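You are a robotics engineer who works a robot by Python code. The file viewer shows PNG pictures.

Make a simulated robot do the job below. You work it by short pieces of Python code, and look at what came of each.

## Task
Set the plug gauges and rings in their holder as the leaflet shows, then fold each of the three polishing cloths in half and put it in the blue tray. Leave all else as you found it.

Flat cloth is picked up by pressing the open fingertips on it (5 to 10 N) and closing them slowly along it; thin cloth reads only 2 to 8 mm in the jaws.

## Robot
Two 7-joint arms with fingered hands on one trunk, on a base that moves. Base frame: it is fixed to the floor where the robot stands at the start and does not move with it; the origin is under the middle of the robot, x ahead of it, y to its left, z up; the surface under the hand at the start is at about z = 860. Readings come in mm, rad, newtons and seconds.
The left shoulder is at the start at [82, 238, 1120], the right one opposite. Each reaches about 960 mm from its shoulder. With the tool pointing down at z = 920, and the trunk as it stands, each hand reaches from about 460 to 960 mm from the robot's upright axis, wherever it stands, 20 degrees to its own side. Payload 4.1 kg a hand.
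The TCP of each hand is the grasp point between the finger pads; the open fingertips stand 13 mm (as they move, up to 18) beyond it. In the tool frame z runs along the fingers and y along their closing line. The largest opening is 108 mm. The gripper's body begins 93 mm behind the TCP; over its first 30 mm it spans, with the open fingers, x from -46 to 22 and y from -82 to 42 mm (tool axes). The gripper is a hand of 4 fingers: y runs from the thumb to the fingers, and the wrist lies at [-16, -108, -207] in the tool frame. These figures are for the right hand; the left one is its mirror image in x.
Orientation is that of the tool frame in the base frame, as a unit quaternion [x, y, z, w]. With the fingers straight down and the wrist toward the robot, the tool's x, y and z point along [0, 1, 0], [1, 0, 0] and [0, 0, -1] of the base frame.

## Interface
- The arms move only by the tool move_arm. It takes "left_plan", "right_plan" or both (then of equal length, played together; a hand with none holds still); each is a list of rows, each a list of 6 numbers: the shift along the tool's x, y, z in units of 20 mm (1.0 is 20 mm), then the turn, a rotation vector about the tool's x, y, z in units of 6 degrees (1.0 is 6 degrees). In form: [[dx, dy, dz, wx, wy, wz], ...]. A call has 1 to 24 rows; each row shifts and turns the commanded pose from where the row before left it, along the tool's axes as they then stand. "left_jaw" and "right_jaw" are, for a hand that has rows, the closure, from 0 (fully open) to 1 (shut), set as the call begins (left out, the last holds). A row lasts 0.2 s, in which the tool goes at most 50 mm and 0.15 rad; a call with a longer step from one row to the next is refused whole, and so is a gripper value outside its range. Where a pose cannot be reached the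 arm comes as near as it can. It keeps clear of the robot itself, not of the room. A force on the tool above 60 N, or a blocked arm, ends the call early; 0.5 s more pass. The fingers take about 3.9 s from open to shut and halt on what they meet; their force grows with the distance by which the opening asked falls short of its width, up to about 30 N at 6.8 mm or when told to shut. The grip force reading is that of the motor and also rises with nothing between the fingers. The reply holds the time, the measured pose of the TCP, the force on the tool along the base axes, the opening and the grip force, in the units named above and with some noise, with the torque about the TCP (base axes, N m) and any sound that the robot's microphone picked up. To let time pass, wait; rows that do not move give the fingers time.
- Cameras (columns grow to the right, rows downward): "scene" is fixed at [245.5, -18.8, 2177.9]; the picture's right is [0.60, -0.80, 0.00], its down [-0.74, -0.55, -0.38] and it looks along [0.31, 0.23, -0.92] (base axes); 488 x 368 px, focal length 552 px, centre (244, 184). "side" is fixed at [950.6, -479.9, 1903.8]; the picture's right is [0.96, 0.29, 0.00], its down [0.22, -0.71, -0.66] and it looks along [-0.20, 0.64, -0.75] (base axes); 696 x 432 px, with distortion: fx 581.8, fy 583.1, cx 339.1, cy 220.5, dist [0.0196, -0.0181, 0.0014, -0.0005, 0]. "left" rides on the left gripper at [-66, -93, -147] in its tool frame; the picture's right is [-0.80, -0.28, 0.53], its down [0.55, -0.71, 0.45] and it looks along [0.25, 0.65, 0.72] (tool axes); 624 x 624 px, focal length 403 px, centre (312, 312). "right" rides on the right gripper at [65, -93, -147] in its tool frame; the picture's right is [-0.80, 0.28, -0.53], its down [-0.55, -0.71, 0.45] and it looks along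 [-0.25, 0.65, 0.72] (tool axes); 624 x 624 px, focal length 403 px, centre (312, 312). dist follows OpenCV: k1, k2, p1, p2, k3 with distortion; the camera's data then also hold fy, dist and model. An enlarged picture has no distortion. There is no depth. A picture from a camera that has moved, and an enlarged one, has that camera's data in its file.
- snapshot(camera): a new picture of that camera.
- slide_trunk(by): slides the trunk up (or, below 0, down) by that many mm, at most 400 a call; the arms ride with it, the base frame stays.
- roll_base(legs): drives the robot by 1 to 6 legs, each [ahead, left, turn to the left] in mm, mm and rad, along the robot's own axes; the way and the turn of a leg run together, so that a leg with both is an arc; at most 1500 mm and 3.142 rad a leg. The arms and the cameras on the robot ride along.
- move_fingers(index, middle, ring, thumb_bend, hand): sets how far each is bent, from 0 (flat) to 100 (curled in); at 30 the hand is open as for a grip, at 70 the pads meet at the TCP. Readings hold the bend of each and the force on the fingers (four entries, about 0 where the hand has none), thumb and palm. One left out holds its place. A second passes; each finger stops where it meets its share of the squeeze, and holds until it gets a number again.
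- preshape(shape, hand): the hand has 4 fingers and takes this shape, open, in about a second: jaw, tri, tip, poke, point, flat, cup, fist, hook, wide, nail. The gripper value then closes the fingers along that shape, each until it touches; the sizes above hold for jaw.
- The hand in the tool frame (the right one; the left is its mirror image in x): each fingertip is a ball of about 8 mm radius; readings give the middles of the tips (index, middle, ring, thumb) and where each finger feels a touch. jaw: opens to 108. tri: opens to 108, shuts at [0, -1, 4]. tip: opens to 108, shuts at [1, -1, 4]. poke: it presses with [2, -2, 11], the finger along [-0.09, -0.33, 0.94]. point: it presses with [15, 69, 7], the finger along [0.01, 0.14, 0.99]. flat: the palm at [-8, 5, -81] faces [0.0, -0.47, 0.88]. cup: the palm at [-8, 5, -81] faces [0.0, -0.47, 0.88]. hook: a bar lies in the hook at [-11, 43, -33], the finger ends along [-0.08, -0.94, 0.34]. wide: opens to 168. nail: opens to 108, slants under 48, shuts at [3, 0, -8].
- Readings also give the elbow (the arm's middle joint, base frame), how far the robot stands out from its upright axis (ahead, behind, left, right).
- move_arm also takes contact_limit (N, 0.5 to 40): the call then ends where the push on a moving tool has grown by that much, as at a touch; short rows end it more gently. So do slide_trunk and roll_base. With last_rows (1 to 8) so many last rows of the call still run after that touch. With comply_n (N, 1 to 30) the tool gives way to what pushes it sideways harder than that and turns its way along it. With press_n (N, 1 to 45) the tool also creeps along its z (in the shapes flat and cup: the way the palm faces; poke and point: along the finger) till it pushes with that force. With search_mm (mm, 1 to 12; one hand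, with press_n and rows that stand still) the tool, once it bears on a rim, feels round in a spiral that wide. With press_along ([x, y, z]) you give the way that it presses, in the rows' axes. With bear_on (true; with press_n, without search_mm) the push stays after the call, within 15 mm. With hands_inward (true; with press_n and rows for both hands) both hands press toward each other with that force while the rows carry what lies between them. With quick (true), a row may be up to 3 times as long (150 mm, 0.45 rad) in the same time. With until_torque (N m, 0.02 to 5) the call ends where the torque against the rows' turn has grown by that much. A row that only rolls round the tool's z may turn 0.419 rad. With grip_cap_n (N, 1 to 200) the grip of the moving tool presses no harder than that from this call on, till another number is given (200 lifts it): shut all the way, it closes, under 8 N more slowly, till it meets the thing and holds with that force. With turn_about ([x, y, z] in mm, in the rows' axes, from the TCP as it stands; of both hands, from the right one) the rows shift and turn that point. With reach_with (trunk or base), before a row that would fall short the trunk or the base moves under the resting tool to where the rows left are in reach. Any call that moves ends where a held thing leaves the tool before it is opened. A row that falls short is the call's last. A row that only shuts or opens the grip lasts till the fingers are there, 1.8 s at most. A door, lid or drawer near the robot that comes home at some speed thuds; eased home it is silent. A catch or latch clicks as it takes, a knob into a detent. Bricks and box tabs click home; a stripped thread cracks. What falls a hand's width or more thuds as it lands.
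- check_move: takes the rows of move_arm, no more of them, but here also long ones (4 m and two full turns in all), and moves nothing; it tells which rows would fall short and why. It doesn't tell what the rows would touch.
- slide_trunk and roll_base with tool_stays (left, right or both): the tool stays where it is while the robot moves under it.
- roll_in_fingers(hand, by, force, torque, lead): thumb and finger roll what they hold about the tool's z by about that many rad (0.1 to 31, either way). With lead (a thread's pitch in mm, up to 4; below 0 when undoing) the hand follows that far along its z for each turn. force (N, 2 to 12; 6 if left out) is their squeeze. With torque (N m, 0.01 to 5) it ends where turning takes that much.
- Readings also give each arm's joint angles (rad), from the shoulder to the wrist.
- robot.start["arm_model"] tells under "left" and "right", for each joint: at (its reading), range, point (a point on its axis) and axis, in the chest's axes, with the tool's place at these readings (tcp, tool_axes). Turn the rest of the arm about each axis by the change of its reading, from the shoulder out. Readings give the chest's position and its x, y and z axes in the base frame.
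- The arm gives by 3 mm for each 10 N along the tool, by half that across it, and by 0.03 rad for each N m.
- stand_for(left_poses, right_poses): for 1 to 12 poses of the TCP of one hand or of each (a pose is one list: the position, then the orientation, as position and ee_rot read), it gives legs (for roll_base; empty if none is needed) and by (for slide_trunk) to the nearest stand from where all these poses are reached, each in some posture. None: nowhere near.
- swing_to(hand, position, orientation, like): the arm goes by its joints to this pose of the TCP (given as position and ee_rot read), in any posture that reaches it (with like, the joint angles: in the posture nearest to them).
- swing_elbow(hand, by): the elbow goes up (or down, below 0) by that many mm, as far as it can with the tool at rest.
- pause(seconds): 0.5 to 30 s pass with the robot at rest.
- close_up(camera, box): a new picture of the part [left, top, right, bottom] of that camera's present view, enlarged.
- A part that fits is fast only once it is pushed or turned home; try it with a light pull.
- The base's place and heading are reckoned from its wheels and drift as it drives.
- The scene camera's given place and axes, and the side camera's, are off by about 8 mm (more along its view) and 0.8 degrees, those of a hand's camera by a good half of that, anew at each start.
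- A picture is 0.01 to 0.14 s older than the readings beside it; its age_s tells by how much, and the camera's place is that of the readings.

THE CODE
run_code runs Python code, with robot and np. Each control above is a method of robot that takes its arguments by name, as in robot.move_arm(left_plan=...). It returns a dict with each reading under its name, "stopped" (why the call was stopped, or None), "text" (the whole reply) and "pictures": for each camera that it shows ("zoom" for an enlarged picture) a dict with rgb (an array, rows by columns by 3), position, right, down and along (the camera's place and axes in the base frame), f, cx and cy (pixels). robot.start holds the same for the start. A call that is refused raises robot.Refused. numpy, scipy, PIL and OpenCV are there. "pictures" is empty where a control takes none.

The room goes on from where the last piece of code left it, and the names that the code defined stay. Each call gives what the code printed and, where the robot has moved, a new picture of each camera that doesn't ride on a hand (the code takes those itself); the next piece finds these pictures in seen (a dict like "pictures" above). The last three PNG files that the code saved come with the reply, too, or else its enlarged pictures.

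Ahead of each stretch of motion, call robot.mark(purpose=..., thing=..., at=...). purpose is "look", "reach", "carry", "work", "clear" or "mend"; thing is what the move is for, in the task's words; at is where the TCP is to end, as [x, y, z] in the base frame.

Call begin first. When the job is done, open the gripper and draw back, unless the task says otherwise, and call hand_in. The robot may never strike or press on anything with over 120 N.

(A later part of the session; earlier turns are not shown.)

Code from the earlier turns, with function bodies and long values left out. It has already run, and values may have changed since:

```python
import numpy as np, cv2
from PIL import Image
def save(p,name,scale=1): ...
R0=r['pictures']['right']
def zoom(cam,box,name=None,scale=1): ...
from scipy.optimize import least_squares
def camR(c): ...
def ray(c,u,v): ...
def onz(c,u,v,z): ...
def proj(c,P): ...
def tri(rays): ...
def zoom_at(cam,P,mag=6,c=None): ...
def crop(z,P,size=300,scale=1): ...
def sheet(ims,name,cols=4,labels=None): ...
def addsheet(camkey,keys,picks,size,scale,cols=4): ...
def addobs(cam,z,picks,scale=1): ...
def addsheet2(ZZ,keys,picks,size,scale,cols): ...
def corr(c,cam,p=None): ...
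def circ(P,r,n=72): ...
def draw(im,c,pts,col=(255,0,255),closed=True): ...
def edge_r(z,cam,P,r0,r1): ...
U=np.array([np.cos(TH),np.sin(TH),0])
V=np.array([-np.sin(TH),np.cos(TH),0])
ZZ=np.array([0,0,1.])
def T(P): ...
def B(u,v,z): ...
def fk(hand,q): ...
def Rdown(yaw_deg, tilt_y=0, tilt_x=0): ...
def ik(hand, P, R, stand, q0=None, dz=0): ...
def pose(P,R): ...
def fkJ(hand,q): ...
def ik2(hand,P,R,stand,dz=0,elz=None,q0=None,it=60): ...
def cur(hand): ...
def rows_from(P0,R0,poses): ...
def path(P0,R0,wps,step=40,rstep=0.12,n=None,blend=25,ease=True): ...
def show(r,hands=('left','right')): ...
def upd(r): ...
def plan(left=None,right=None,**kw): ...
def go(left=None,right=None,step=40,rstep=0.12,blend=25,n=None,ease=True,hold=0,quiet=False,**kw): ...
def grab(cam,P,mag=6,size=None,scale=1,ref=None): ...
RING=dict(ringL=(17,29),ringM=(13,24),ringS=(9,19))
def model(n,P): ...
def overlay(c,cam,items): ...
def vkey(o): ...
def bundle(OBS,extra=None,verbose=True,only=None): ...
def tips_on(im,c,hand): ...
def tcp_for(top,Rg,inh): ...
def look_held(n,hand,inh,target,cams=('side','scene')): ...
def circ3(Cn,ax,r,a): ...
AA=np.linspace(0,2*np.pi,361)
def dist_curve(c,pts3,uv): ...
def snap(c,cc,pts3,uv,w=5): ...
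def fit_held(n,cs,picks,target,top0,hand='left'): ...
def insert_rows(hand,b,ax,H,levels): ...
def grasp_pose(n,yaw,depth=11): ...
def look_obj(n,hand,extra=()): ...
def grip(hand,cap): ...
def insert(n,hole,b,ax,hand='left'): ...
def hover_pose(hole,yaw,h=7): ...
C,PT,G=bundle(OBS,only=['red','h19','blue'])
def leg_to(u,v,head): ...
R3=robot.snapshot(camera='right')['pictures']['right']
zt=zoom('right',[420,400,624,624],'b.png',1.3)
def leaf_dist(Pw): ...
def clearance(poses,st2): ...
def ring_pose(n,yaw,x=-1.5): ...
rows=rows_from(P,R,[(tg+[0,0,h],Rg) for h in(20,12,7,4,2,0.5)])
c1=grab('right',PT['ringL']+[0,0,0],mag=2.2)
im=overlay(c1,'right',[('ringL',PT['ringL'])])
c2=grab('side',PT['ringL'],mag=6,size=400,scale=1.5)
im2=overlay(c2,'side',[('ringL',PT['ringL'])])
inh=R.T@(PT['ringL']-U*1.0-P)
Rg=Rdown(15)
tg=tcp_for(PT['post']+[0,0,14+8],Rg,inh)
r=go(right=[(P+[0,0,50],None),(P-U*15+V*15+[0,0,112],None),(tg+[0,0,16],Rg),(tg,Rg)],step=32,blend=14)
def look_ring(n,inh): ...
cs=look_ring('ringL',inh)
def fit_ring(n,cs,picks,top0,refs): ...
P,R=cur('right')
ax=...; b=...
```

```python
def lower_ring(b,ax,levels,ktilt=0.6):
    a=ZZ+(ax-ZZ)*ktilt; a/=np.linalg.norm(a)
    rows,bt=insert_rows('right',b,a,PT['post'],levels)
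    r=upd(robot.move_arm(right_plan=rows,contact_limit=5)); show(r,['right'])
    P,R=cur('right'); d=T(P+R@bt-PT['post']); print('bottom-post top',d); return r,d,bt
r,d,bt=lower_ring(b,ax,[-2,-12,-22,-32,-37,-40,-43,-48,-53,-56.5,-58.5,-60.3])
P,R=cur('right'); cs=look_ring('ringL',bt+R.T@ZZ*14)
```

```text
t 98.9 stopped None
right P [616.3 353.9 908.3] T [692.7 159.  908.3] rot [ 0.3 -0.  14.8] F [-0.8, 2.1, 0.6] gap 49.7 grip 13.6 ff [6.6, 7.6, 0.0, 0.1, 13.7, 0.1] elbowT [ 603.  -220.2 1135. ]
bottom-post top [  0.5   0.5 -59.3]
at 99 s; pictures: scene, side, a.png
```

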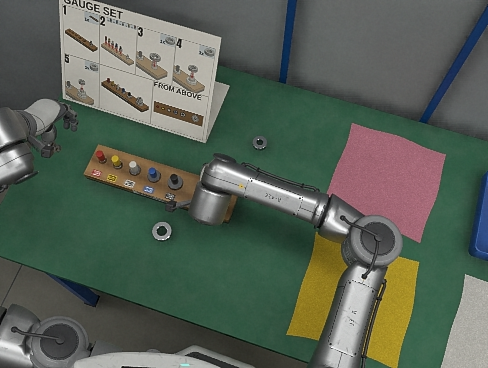

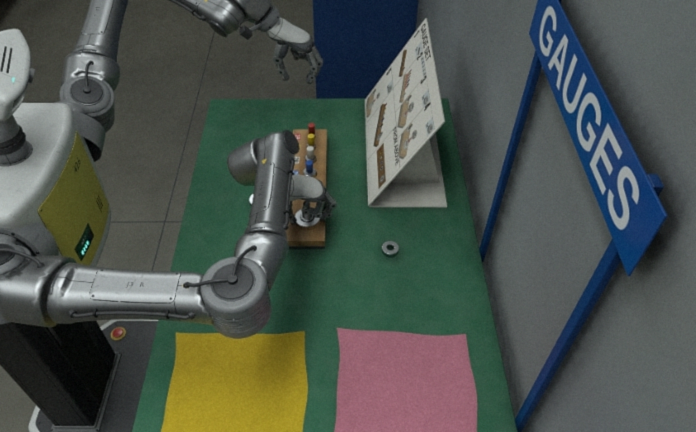

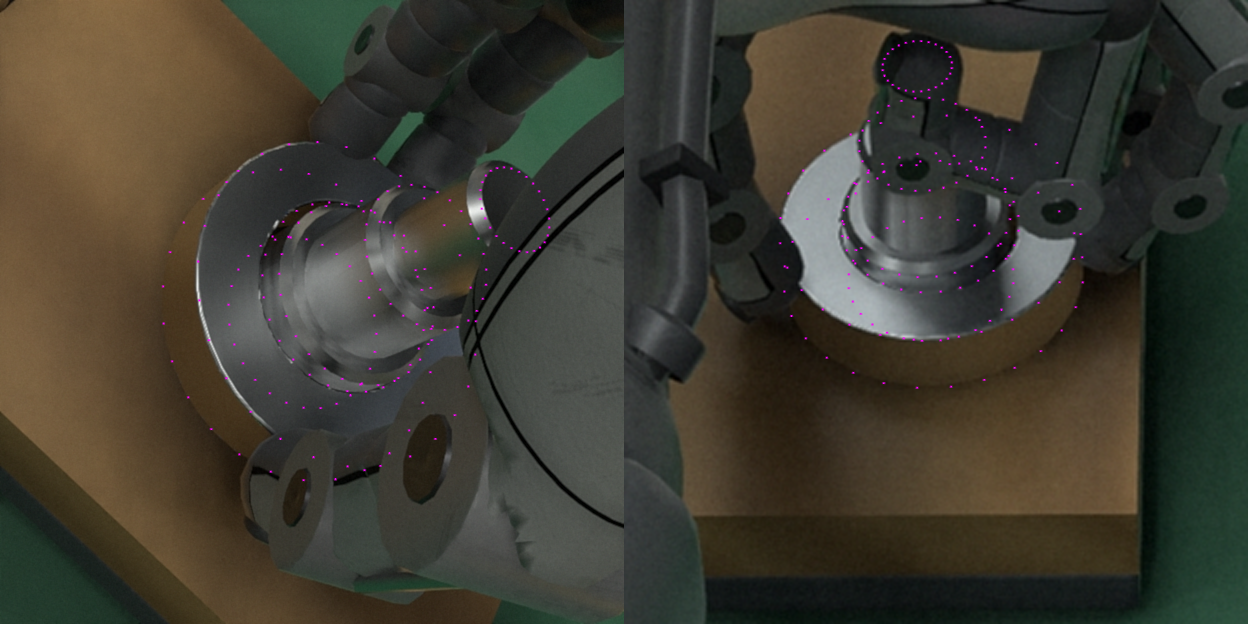

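```python
P,R=cur('right')
robot.mark(purpose='clear',thing='large ring gauge',at=[float(P[0]),float(P[1]),980.])
r=upd(robot.move_arm(right_plan=[[0]*6],right_jaw=0.35)); show(r,['right'])
tg,Rg=ring_pose('ringM',42,x=-0.8)
robot.mark(purpose='reach',thing='middle ring gauge',at=[float(x) for x in tg])
W=[(P+[0,0,72],None),(P-U*35+V*15+[0,0,82],Rdown(22)),(tg+[0,0,85]+U*10-V*10,Rg),(tg+[0,0,50],Rg),(tg+[0,0,26],Rg)]
ck=robot.check_move(**plan(right=W+[(tg,Rg)],step=38,blend=14))['text']; print(ck); assert ck.startswith('every row')
r=go(right=W,step=38,blend=14); print(r['right_fingertips'])
def look_r(n,extra=()):
    c1=grab('right',PT[n]+[0,0,8],mag=2.2); im=overlay(c1,'right',[(n,PT[n])]); tips_on(im,corr(c1,'right'),'right')
    c2=grab('side',PT[n],mag=6,size=400,scale=1.5); im2=overlay(c2,'side',[(n,PT[n])]); tips_on(im2,corr(c2,'side'),'right')
    c3=grab('side',PT['post']-[0,0,30],mag=6,size=208,scale=3); im3=overlay(c3,'side',extra)
    sheet([im,im2,im3],'a.png',3)
look_r('ringM',[('ringL',PT['post']-[0,0,46])])
```

```text
t 100.6 stopped None
right P [616.8 353.4 907.3] T [693.  158.4 907.3] rot [ 0.3 -0.  14.8] F [-0.7, 2.0, -0.2] gap 70.6 grip 0.0 ff [0.0, 0.2, 0.0, 0.0, 0.0, 0.0] elbowT [ 603.  -220.2 1134. ]
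every row is in reach
right fingertips at the last pose, as now bent (base frame): [[485.0, 443.0, 872.0], [501.0, 434.0, 871.0], [491.0, 380.0, 936.0], [454.0, 362.0, 873.0]]
t 102.9 stopped None
right P [471.  401.1 901.9] T [567.4 246.5 901.9] rot [-0.   0.2 42.1] F [-2.1, 0.0, 1.3] gap 70.4 grip 0.1 ff [0.1, 0.0, 0.1, 0.1, 0.1, 0.0] elbowT [ 601.6 -156.  1125. ]
[[10.4, 43.3, 3.7], [-8.8, 42.9, 5.5], [-26.2, -6.9, -59.8], [-5.2, -42.8, 3.6]]
at 103 s; pictures: scene, side, a.png
```

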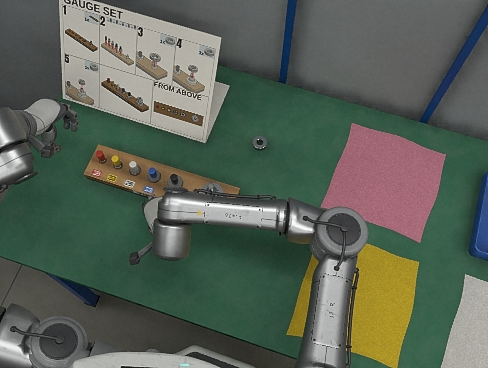

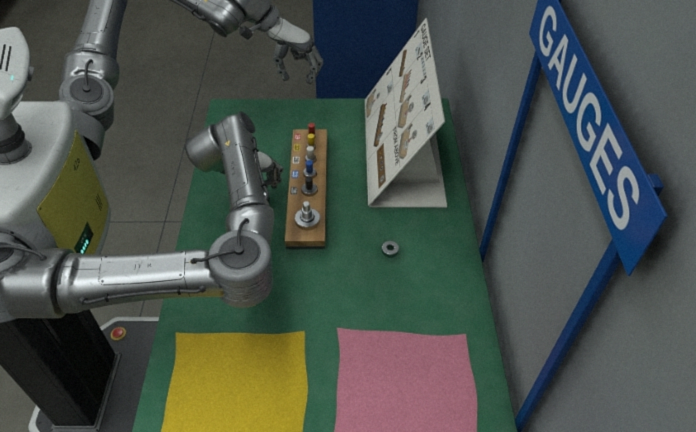

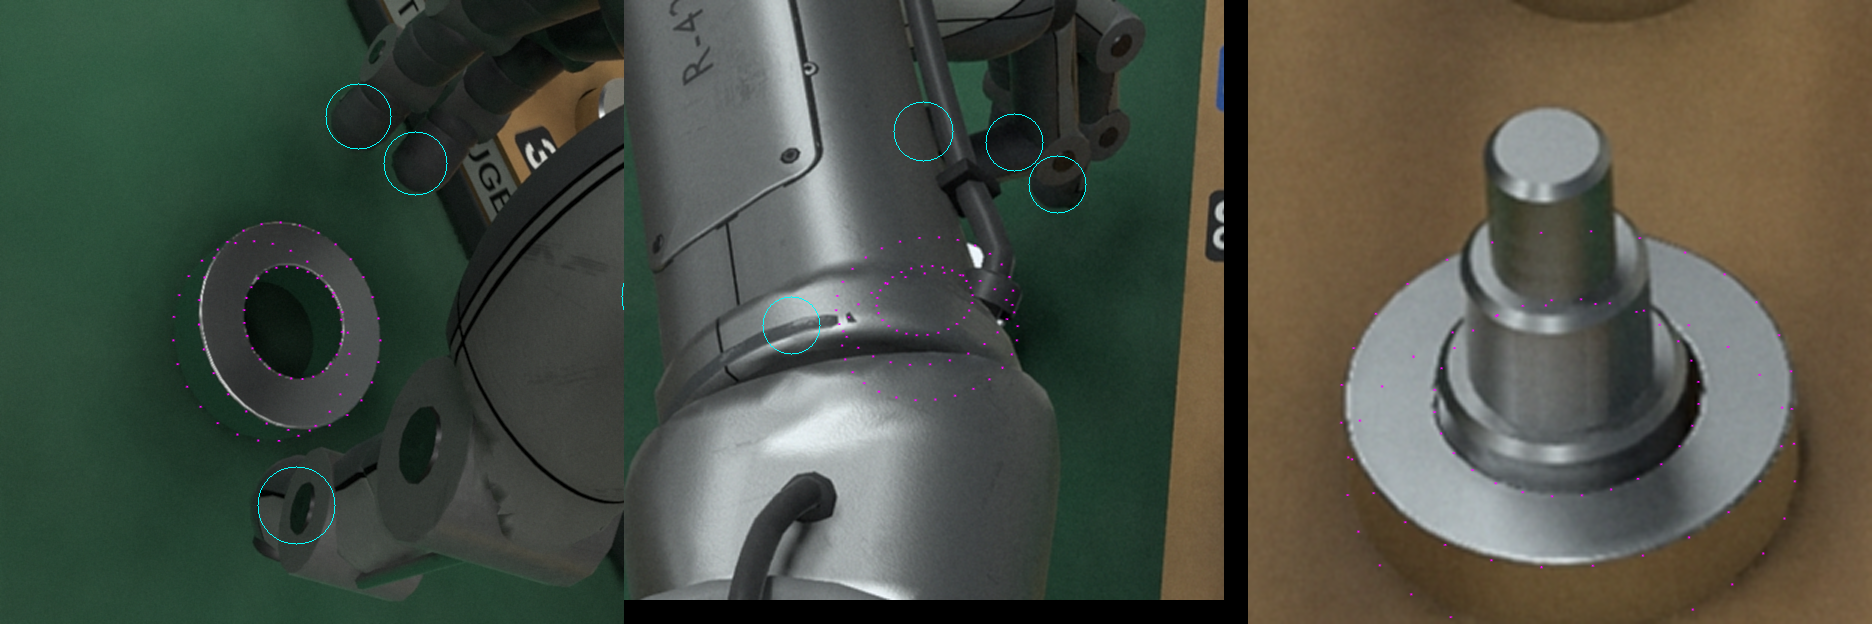

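```python
P,R=cur('right')
rows=rows_from(P,R,[(tg+[0,0,h],Rg) for h in(19,11,6,3,1,-0.6)])
r=upd(robot.move_arm(right_plan=rows,contact_limit=5)); show(r,['right'])
r=grip('right',14)
assert 35<r['right_finger_gap']<50 and r['right_grip_force']>5
P,R=cur('right'); inh=R.T@(PT['ringM']-P); inh[1]=-0.9; print(inh)
Rg=Rdown(15); tg=tcp_for(PT['post']+[0,0,14+8],Rg,inh)
robot.mark(purpose='carry',thing='middle ring gauge',at=[float(tg[0]),float(tg[1]),928.])
r=go(right=[(P+[0,0,50],None),(P+U*15-V*15+[0,0,112],Rdown(35)),(tg+[0,0,16],Rg),(tg,Rg)],step=32,blend=14); print(r['right_fingertips'],r['right_touch'])
cs=look_ring('ringM',inh)
```

```text
t 104.7 stopped None
right P [473.1 401.1 874.9] T [569.4 245.9 874.9] rot [ 0.  -0.3 42.1] F [-2.6, 1.0, 0.0] gap 70.4 grip 0.0 ff [0.0, 0.1, 0.0, 0.0, 0.0, 0.0] elbowT [ 601.3 -157.  1110. ]
t 106.8 stopped None
right P [473.  401.6 875.1] T [569.5 246.4 875.1] rot [ 0.  -0.3 42.1] F [-2.6, 1.4, -0.5] gap 39.6 grip 14.1 ff [5.8, 6.8, 0.0, 0.0, 12.9, 0.1] elbowT [ 600.7 -155.7 1109.9]
[[9.7, 24.6, 3.9], [-10.4, 26.6, 4.2], [-27.3, -7.1, -66.1], [-3.3, -30.6, 3.3]] [[8.4, 21.7, 3.3], [-8.0, 21.3, 4.3], None, [-3.4, -24.6, 3.4]]
[-0.3 -0.9  0.2]
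t 109.3 stopped None
right P [616.9 352.1 974.5] T [692.7 157.1 974.5] rot [ 0.3  0.4 14.9] F [-1.5, 2.1, -0.9] gap 38.6 grip 14.0 ff [5.8, 6.8, 0.0, 0.1, 12.9, 0.0] elbowT [ 601.2 -222.8 1171. ]
[[9.7, 24.6, 3.9], [-10.4, 26.6, 4.2], [-26.8, -5.0, -70.9], [-3.3, -30.6, 3.3]] [[7.7, 20.7, 3.3], [-7.5, 21.1, 3.2], None, [-3.1, -23.9, 3.0]]
at 109 s; pictures: scene, side, a.png
```

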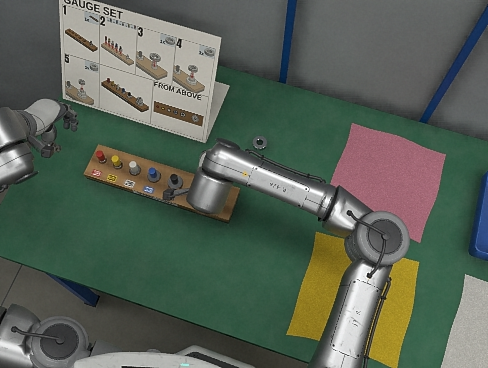

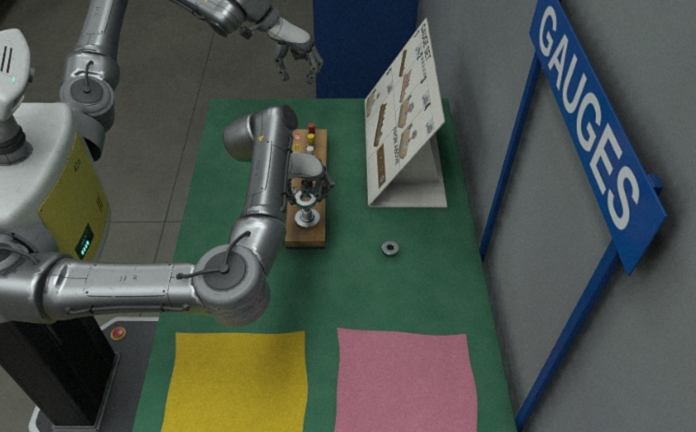

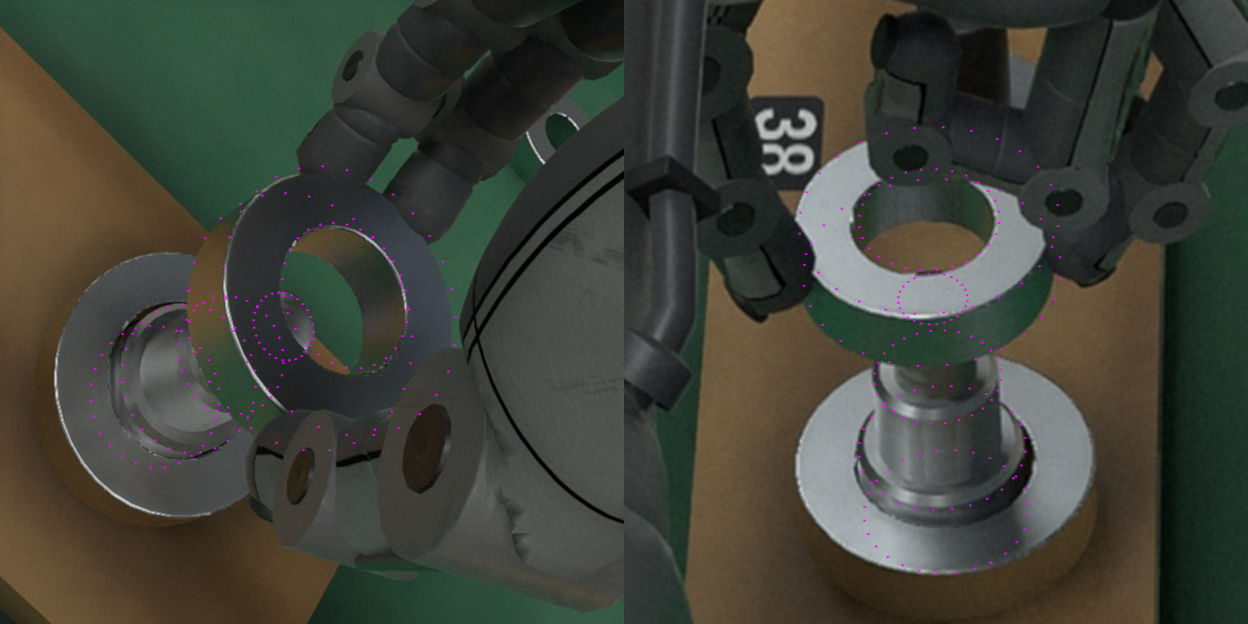

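```python
P,R=cur('right')
b,ax=fit_ring('ringM',cs,{'right':{'out':[(224,290),(230,240),(255,198),(300,174),(238,350),(270,400),(400,212),(440,275)],'in':[(335,227),(378,245),(402,285),(406,320),(390,360),(350,376),(310,358),(281,290),(295,244)]},
'side':{'out':[(920,318),(860,308),(990,302),(1035,262),(820,283),(808,185),(840,152)],'in':[(920,273),(875,259),(853,225),(965,262),(995,222),(868,187)]}},P+R@inh,
{'right':{(-41.5,16):[(122,375),(133,330),(142,425),(180,449),(160,307)]}})
```

```text
right view shift [-0.1  0.5 -0.1]
bottom-post top (u,v,z) [-1.  -0.8  8.1] tilt deg (u,v) [ 1.2 -1.1] sd [0.1 0.1 0.1 0.7 1.2] rms 1.41933033280132
at 109 s; pictures: a.png
```

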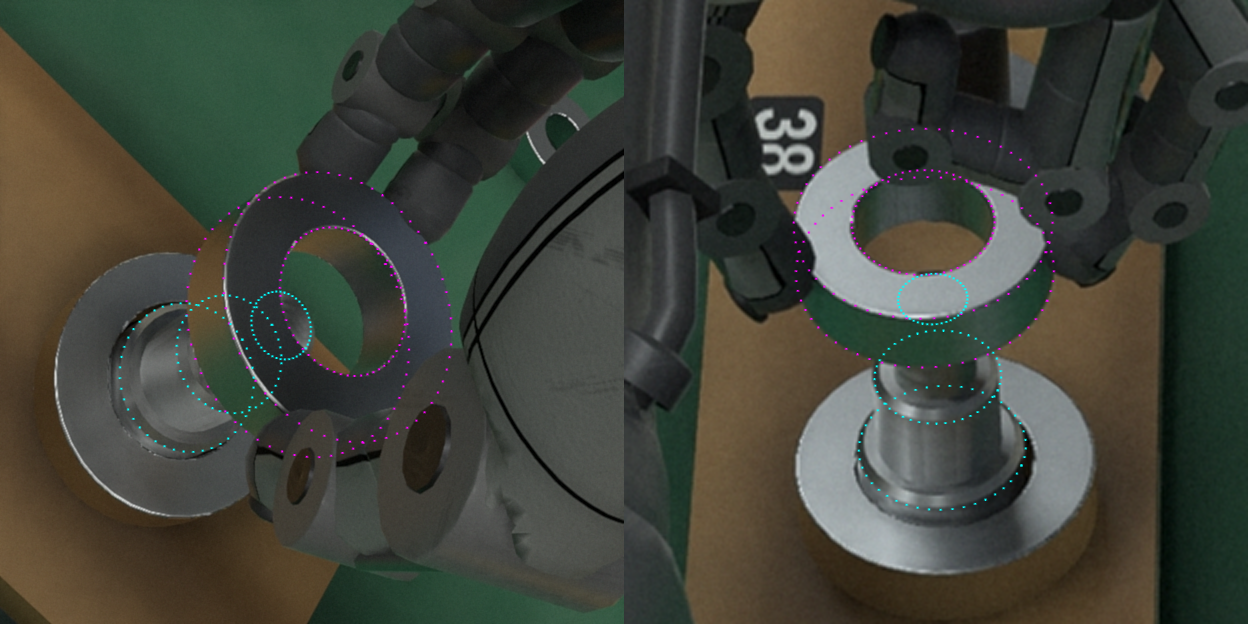

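```python
r,d,bt=lower_ring(b,ax,[-2,-10,-16,-19,-22,-27,-32,-36,-38.5,-40.5],0.5)
assert d[2]<-38.5 and r['right_force'][2]<6
P,R=cur('right')
robot.mark(purpose='clear',thing='middle ring gauge',at=[float(P[0]),float(P[1]),980.])
r=upd(robot.move_arm(right_plan=[[0]*6],right_jaw=0.44)); show(r,['right'])
tg,Rg=ring_pose('ringS',12,x=-0.6)
robot.mark(purpose='reach',thing='small ring gauge',at=[float(x) for x in tg])
W=[(P+[0,0,52],None),(P+U*45-V*15+[0,0,62],None),(tg+[0,0,80]-U*45+V*10,Rg),(tg+[0,0,48],Rg),(tg+[0,0,26],Rg)]
ck=robot.check_move(**plan(right=W+[(tg,Rg)],step=38,blend=14))['text']; print(ck); assert ck.startswith('every row')
r=go(right=W,step=38,blend=14); print(r['right_fingertips'])
look_r('ringS',[('ringM',PT['post']-[0,0,26])])
```

```text
t 112.5 stopped None
right P [617.5 353.2 926.9] T [693.6 158.  926.9] rot [ 0.1 -0.4 15.1] F [-0.9, 0.8, 2.8] gap 39.3 grip 13.5 ff [5.9, 7.2, 0.0, 0.0, 13.6, 0.0] elbowT [ 603.  -220.2 1147. ]
bottom-post top [  0.   -0.  -39.5]
t 114.0 stopped None
right P [617.6 353.2 926.2] T [693.7 158.  926.2] rot [ 0.  -0.3 15.1] F [-0.6, 1.4, 1.2] gap 60.3 grip 0.2 ff [0.0, 0.1, 0.0, 0.0, 0.1, 0.0] elbowT [ 603.  -220.2 1146. ]
every row is in reach
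right fingertips at the last pose, as now bent (base frame): [[845.0, 372.0, 872.0], [854.0, 356.0, 871.0], [823.0, 319.0, 936.0], [785.0, 324.0, 873.0]]
t 116.5 stopped None
right P [817.  345.8 901.8] T [882.3  92.8 901.8] rot [-0.4 -0.1 11.9] F [-2.0, 0.6, -0.7] gap 60.3 grip 0.0 ff [0.0, 0.1, 0.0, 0.0, 0.1, 0.0] elbowT [ 602.  -230.4 1118. ]
[[8.5, 38.2, 4.2], [-8.5, 38.4, 5.4], [-27.0, -7.2, -60.0], [-3.8, -38.3, 2.8]]
at 116 s; pictures: scene, side, a.png
```

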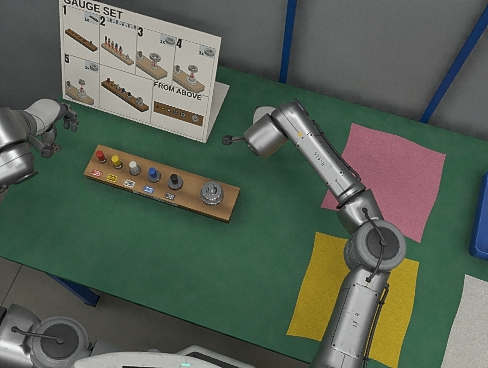

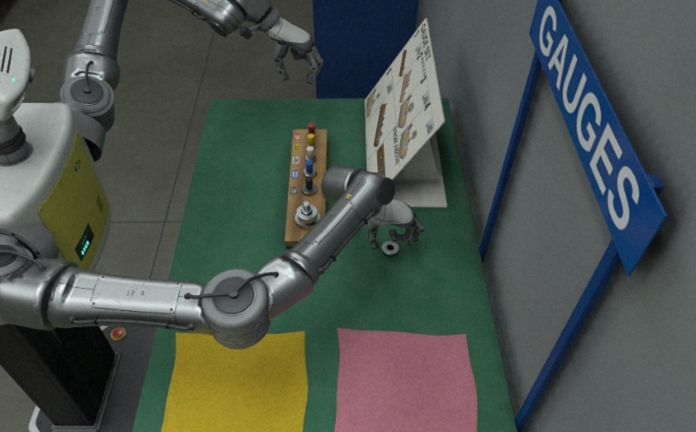

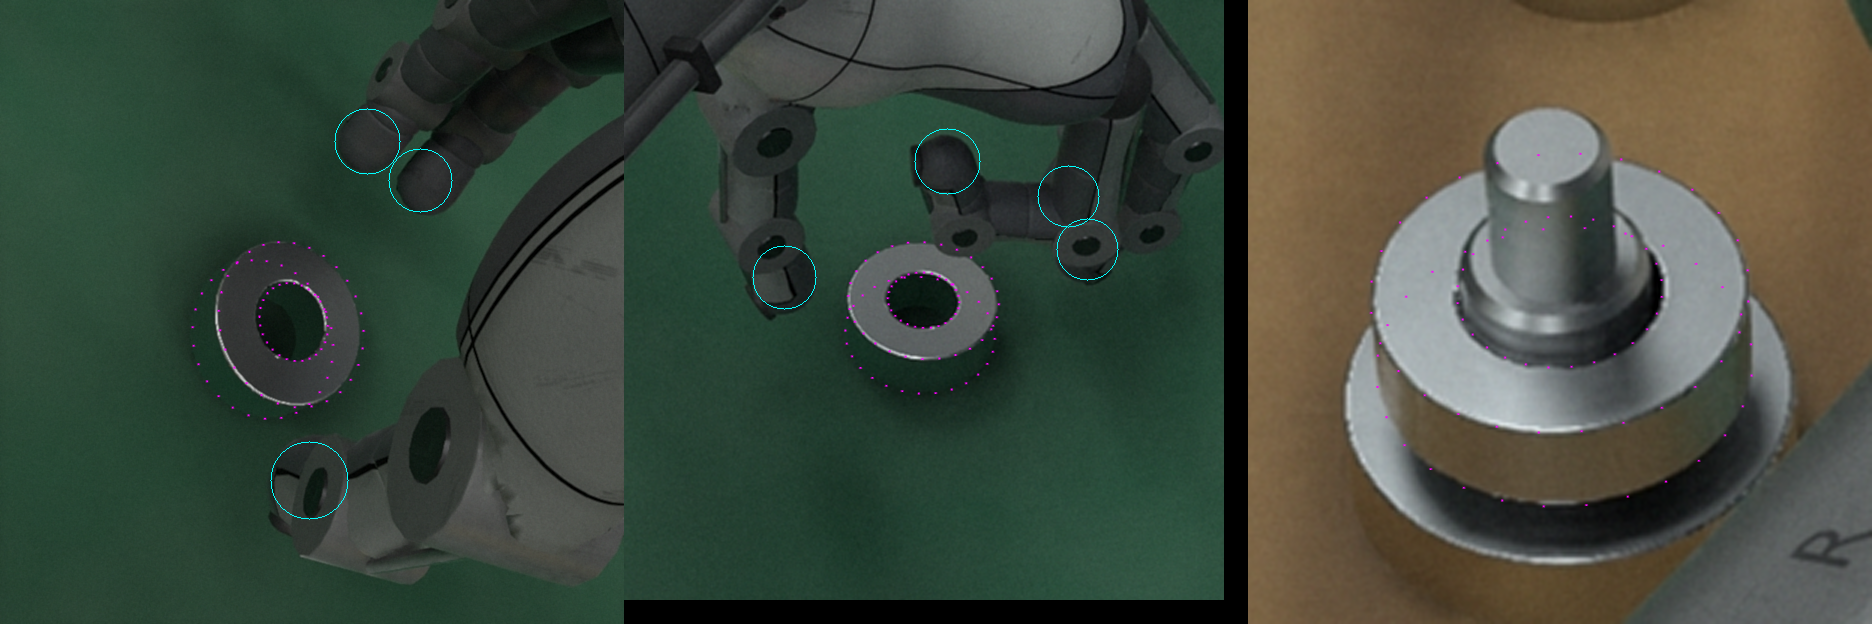

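```python
P,R=cur('right')
rows=rows_from(P,R,[(tg+[0,0,h],Rg) for h in(19,11,6,3,1,-0.6)])
r=upd(robot.move_arm(right_plan=rows,contact_limit=5)); show(r,['right'])
r=grip('right',12)
assert 24<r['right_finger_gap']<40 and r['right_grip_force']>5
P,R=cur('right'); inh=R.T@(PT['ringS']-P); inh[1]=-1.5; print(inh)
Rg=Rdown(15); tg=tcp_for(PT['post']+[0,0,14+8],Rg,inh)
robot.mark(purpose='carry',thing='small ring gauge',at=[float(tg[0]),float(tg[1]),947.])
r=go(right=[(P+[0,0,45],None),(P-U*70+V*15+[0,0,112],None),(tg+[0,0,16],Rg),(tg,Rg)],step=35,blend=14); print(r['right_fingertips'],r['right_touch'])
cs=look_ring('ringS',inh)
```

```text
t 118.3 stopped None
right P [816.1 346.9 874.8] T [881.8  94.1 874.8] rot [ 0.   0.3 11.9] F [-2.5, 2.7, 0.7] gap 60.3 grip 0.1 ff [0.1, 0.0, 0.0, 0.0, 0.0, 0.0] elbowT [ 601.3 -229.1 1104. ]
t 120.2 stopped None
right P [816.  347.  875.1] T [881.7  94.2 875.1] rot [ 0.   0.3 11.9] F [-2.3, 2.9, 1.1] gap 30.6 grip 9.1 ff [3.4, 4.8, 0.0, 0.1, 7.7, 0.0] elbowT [ 601.3 -229.1 1104. ]
[[9.1, 20.9, 3.4], [-9.1, 20.7, 4.2], [-27.1, -6.5, -63.8], [-0.9, -26.1, 3.0]] [[6.6, 15.4, 3.9], [-7.7, 15.2, 3.8], None, [0.8, -20.1, 3.2]]
[-0.8 -1.5  0. ]
t 122.7 stopped None
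right P [616.  352.5 974.1] T [692.  157.8 974.1] rot [-0.1 -0.1 14.9] F [-0.1, 1.0, -2.4] gap 29.0 grip 12.2 ff [5.0, 6.0, 0.0, 0.1, 10.3, 0.0] elbowT [ 602.  -219.9 1172. ]
[[9.1, 20.9, 3.4], [-10.6, 20.0, 3.9], [-26.7, -5.5, -71.8], [-0.9, -26.1, 3.0]] [[7.4, 16.3, 3.6], [-7.9, 14.6, 3.9], None, [-0.9, -19.9, 2.6]]
at 123 s; pictures: scene, side, a.png
```

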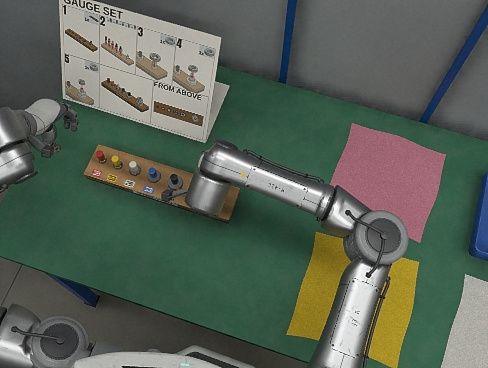

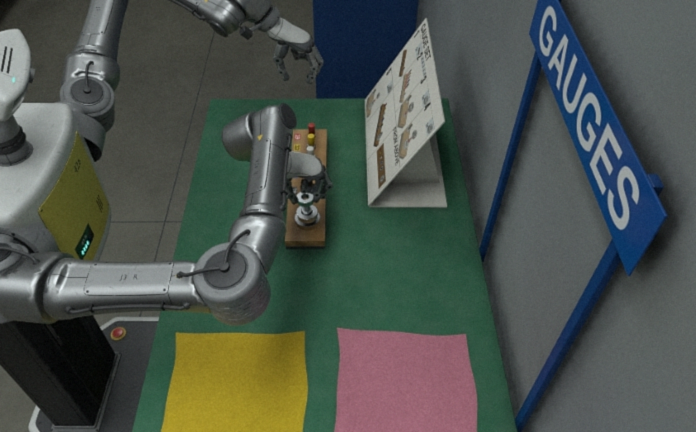

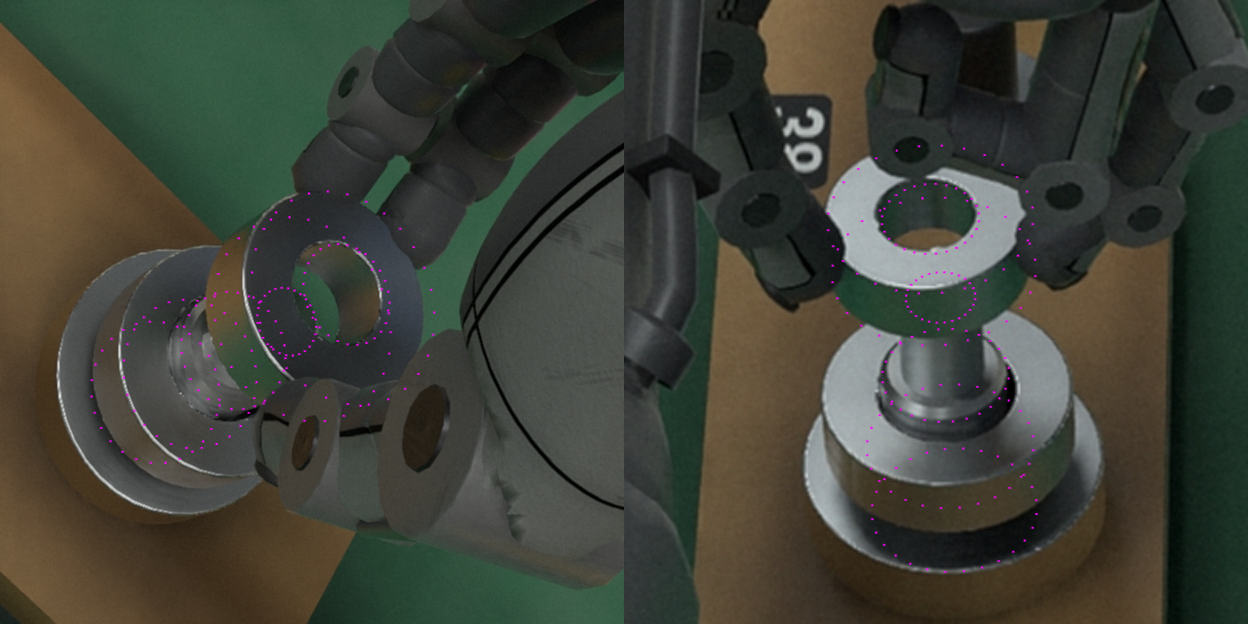

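```python
P,R=cur('right')
b,ax=fit_ring('ringS',cs,{'right':{'out':[(243,285),(248,245),(268,212),(298,192),(254,335),(278,368),(385,220),(420,290)],'in':[(335,241),(365,254),(381,290),(376,325),(348,343),(315,330),(294,290),(303,252)]},
'side':{'out':[(925,288),(875,280),(980,275),(1012,245),(848,262),(836,182),(860,160)],'in':[(925,252),(892,241),(876,215),(958,242),(977,212),(890,188),(930,179)]}},P+R@inh,
{'right':{(-21.5,12):[(181,355),(188,322),(196,390),(222,411)]}})
```

```text
right view shift [-0.7 -0.5 -0.6]
bottom-post top (u,v,z) [-1.2  1.9  7.9] tilt deg (u,v) [-0.6 -2.5] sd [0.1 0.1 0.1 1.  1.5] rms 2.087973404465089
at 123 s; pictures: a.png
```

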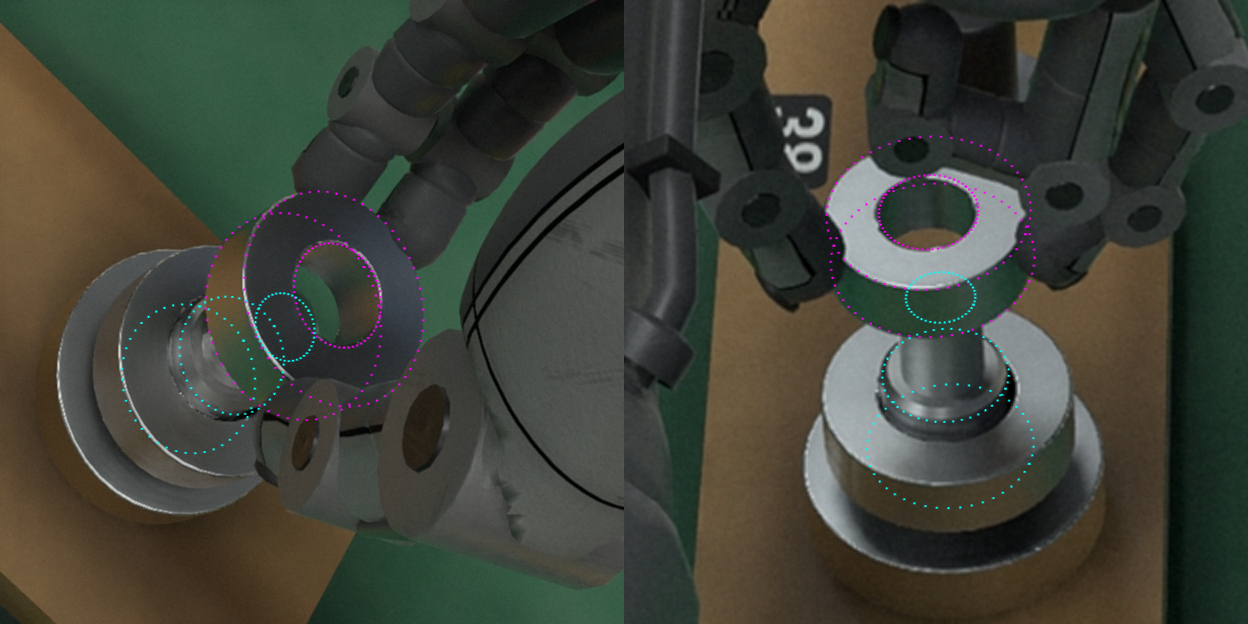

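```python
pk={'right':{'out':[(243,285),(248,245),(268,212),(298,192),(254,335),(278,368),(420,290)],'in':[(335,241),(365,254),(381,290),(376,325),(348,343),(294,290),(303,252)]},
'side':{'out':[(925,288),(875,280),(980,275),(1012,245),(848,262),(836,182),(860,160)],'in':[(925,252),(892,241),(876,215),(958,242),(977,212),(890,188),(930,179)]}}
b0,ax0=fit_ring('ringS',cs,pk,P+R@inh,{})
b,ax=fit_ring('ringS',cs,pk,P+R@inh,{'right':{(-26.3,23.9):[(119,350),(128,300),(160,262),(205,246),(135,415),(175,460),(220,475)]},'side':{(-26.3,23.9):[(945,483),(880,470),(830,420),(830,355),(1020,462),(1070,395),(1055,345)]}})
```

```text
bottom-post top (u,v,z) [-1.7  1.3  7.5] tilt deg (u,v) [-0.2 -0.7] sd [0.1 0.1 0.2 1.2 1.4] rms 1.3214067672605343
right view shift [ 0.2 -0.5  0.3]
side view shift [-0.4  0.3  0.3]
bottom-post top (u,v,z) [-1.4  1.7  6.5] tilt deg (u,v) [-0.5 -0.7] sd [0.1 0.1 0.2 1.2 1.4] rms 1.2502119344785134
at 123 s; pictures: a.png
```

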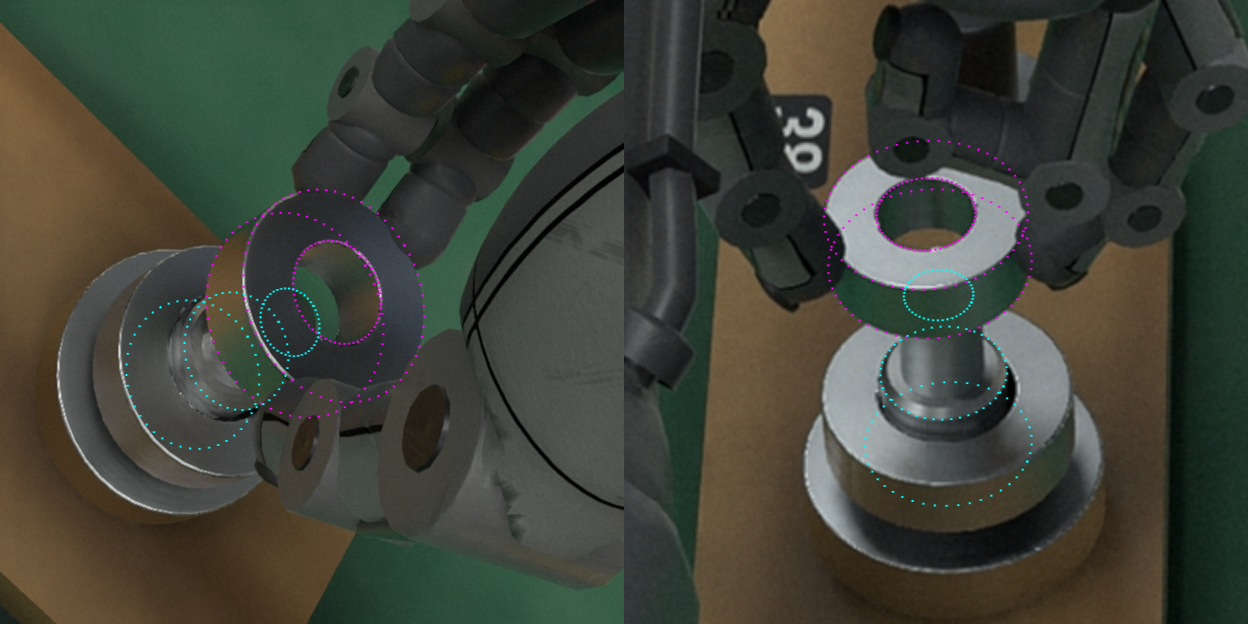

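```python
r,d,bt=lower_ring(b0,ax0,[2,0,-2.5,-6,-11,-15,-18,-20.3],0.5)
assert d[2]<-18.5 and r['right_force'][2]<6
P,R=cur('right')
robot.mark(purpose='clear',thing='small ring gauge',at=[float(P[0]),float(P[1]),1000.])
r=upd(robot.move_arm(right_plan=[[0]*6],right_jaw=0.5)); show(r,['right'])
ct=corr(zt,'right'); s=1.3
print('white corner',T(onz(ct,396/s,598/s,862)))
print('table edge',[T(onz(ct,x/s,y/s,860.6)) for x,y in[(594,490),(632,800)]])
print('tray foot',[T(onz(ct,x/s,y/s,860.6)) for x,y in[(200,292),(510,486)]])
for z in(900,910,920,930): print('rim',z,[T(onz(ct,x/s,y/s,z)) for x,y in[(262,246),(625,476),(642,465),(632,375)]])
for z in(0,400,860): print('grey foot',z,[T(onz(ct,x/s,y/s,z)) for x,y in[(655,420),(708,800)]])
zs=zoom('scene',[430,150,488,290],'a.png',2); print({k:v for k,v in zs.items() if k!='rgb'})
c=corr(R0,'right'); print('R0',[T(onz(c,x,y,862)) for x,y in[(427,608),(565,622),(526,432),(600,530),(618,620)]])
Image.fromarray(np.asarray(R0['rgb']).astype(np.uint8)[400:,450:]).resize((696,896),Image.LANCZOS).save('b.png')
```

```text
t 125.2 stopped None
right P [618.3 352.7 947.3] T [694.2 157.3 947.3] rot [-0.1 -0.1 14.9] F [-1.5, 1.7, 0.7] gap 29.0 grip 12.5 ff [5.2, 6.0, 0.0, 0.1, 10.6, 0.0] elbowT [ 602.7 -221.2 1157. ]
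bottom-post top [  0.5   0.8 -19.3]
t 126.6 stopped None
right P [618.7 352.2 946.3] T [694.5 156.7 946.3] rot [-0.1 -0.1 14.9] F [-1.3, 1.4, -0.5] gap 53.6 grip 0.1 ff [0.0, 0.0, 0.0, 0.0, 0.1, 0.0] elbowT [ 602.7 -221.2 1157. ]
white corner [ 693.9 -747.   862. ]
table edge [array([ 781. , -878.5,  860.6]), array([ 672.2, -880. ,  860.6])]
tray foot [array([ 760.3, -643. ,  860.6]), array([ 760.5, -821.1,  860.6])]
rim 900 [array([ 765.2, -629.6,  900. ]), array([ 767.4, -834. ,  900. ]), array([ 776.4, -846.6,  900. ]), array([ 812.3, -848.3,  900. ])]
rim 910 [array([ 758. , -618.1,  910. ]), array([ 760.2, -816.6,  910. ]), array([ 768.9, -828.9,  910. ]), array([ 803.8, -830.4,  910. ])]
rim 920 [array([ 750.9, -606.5,  920. ]), array([ 753. , -799.2,  920. ]), array([ 761.5, -811.1,  920. ]), array([ 795.3, -812.6,  920. ])]
rim 930 [array([ 743.7, -594.9,  930. ]), array([ 745.7, -781.8,  930. ]), array([ 754. , -793.3,  930. ]), array([ 786.8, -794.8,  930. ])]
grey foot 0 [array([ 1531.7, -2494.4,     0. ]), array([ 1068.9, -2490.2,     0. ])]
grey foot 400 [array([ 1206.1, -1768.1,   400. ]), array([  891.4, -1765.3,   400. ])]
grey foot 860 [array([ 831.8, -932.9,  860. ]), array([ 687.3, -931.6,  860. ])]
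{'position': array([ 245.5,  -18.8, 2177.9]), 'right': array([ 0.6, -0.8,  0. ]), 'down': array([-0.7, -0.6, -0.4]), 'along': array([ 0.3,  0.2, -0.9]), 'f': 1452.0, 'cx': -153.4, 'cy': 89.4, 'age_s': 0.034}
R0 [array([ 447. , -469.3,  862. ]), array([ 433.7, -726. ,  862. ]), array([ 694.9, -745.4,  862. ]), array([ 557.5, -894.3,  862. ]), array([ 435.6, -865.6,  862. ])]
at 127 s; pictures: scene, side, a.png, b.png
```

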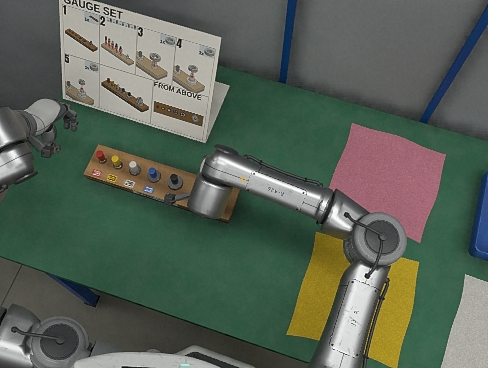

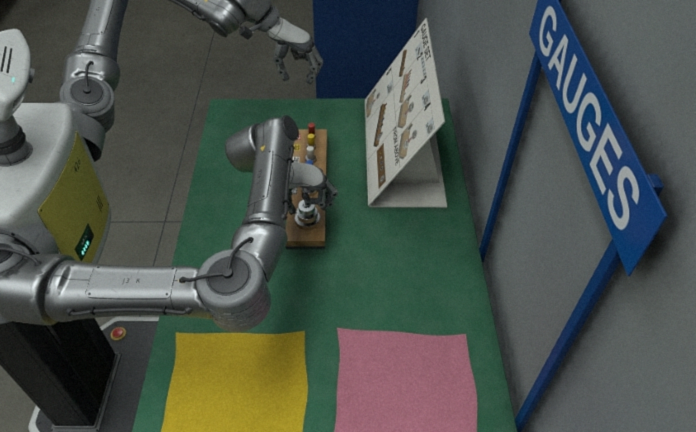

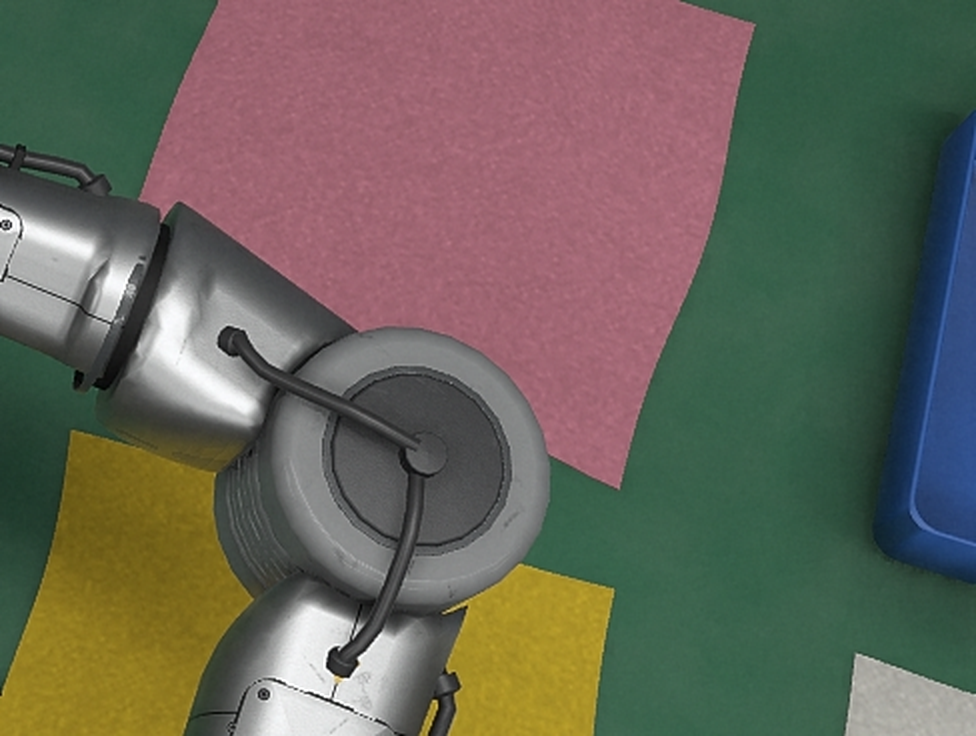

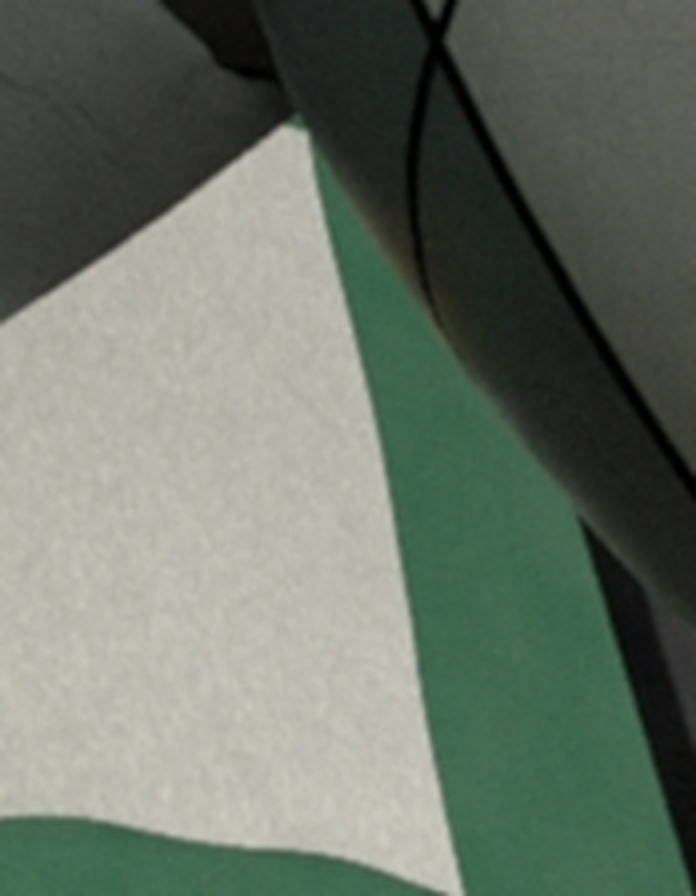

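```python
c=corr(R0,'right')
def vz(c,x,y):
    o,d=ray(c,x,y); return T(o)[1:],T(d)[1:]/np.linalg.norm(T(d)[1:])
for a in[(450+645/4,400+600/4),(450+690/4,400+780/4)]:
    o1,d1=vz(c,*a); o2,d2=vz(ct,680/1.3,610/1.3); t=np.linalg.solve(np.stack([d1,-d2],1),o2-o1); print(o1,o2,'meet (v,z)',o1+t[0]*d1)
cz=corr(zs,'scene')
print('foot',[T(onz(cz,x/2,y/2,860.6)) for x,y in[(874,520),(942,150),(915,567),(970,582)]])
for z in(900,910,920): print('rim',z,[T(onz(cz,x/2,y/2,z)) for x,y in[(913,500),(972,170),(945,538),(974,546)]])
R4=robot.snapshot(camera='right')['pictures']['right']
Image.fromarray(np.asarray(R3['rgb']).astype(np.uint8)[424:,474:]).resize((750,1000),Image.LANCZOS).save('b.png')
```

```text
[ -67.8 1256.6] [-224.  1250.5] meet (v,z) [-1018.6   811.7]
[ -67.8 1256.6] [-224.  1250.5] meet (v,z) [-1079.4   778.1]
foot [array([ 774.9, -484. ,  860.6]), array([ 974.9, -483. ,  860.6]), array([ 758.5, -506. ,  860.6]), array([ 759.6, -531.4,  860.6])]
rim 900 [array([ 773.8, -487.3,  900. ]), array([ 946.8, -486.4,  900. ]), array([ 760.6, -504. ,  900. ]), array([ 761.1, -517.1,  900. ])]
rim 910 [array([ 769.5, -484.1,  910. ]), array([ 941.2, -483.3,  910. ]), array([ 756.5, -500.8,  910. ]), array([ 757. , -513.7,  910. ])]
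rim 920 [array([ 765.3, -481. ,  920. ]), array([ 935.5, -480.1,  920. ]), array([ 752.3, -497.5,  920. ]), array([ 752.8, -510.4,  920. ])]
at 127 s; pictures: b.png
```

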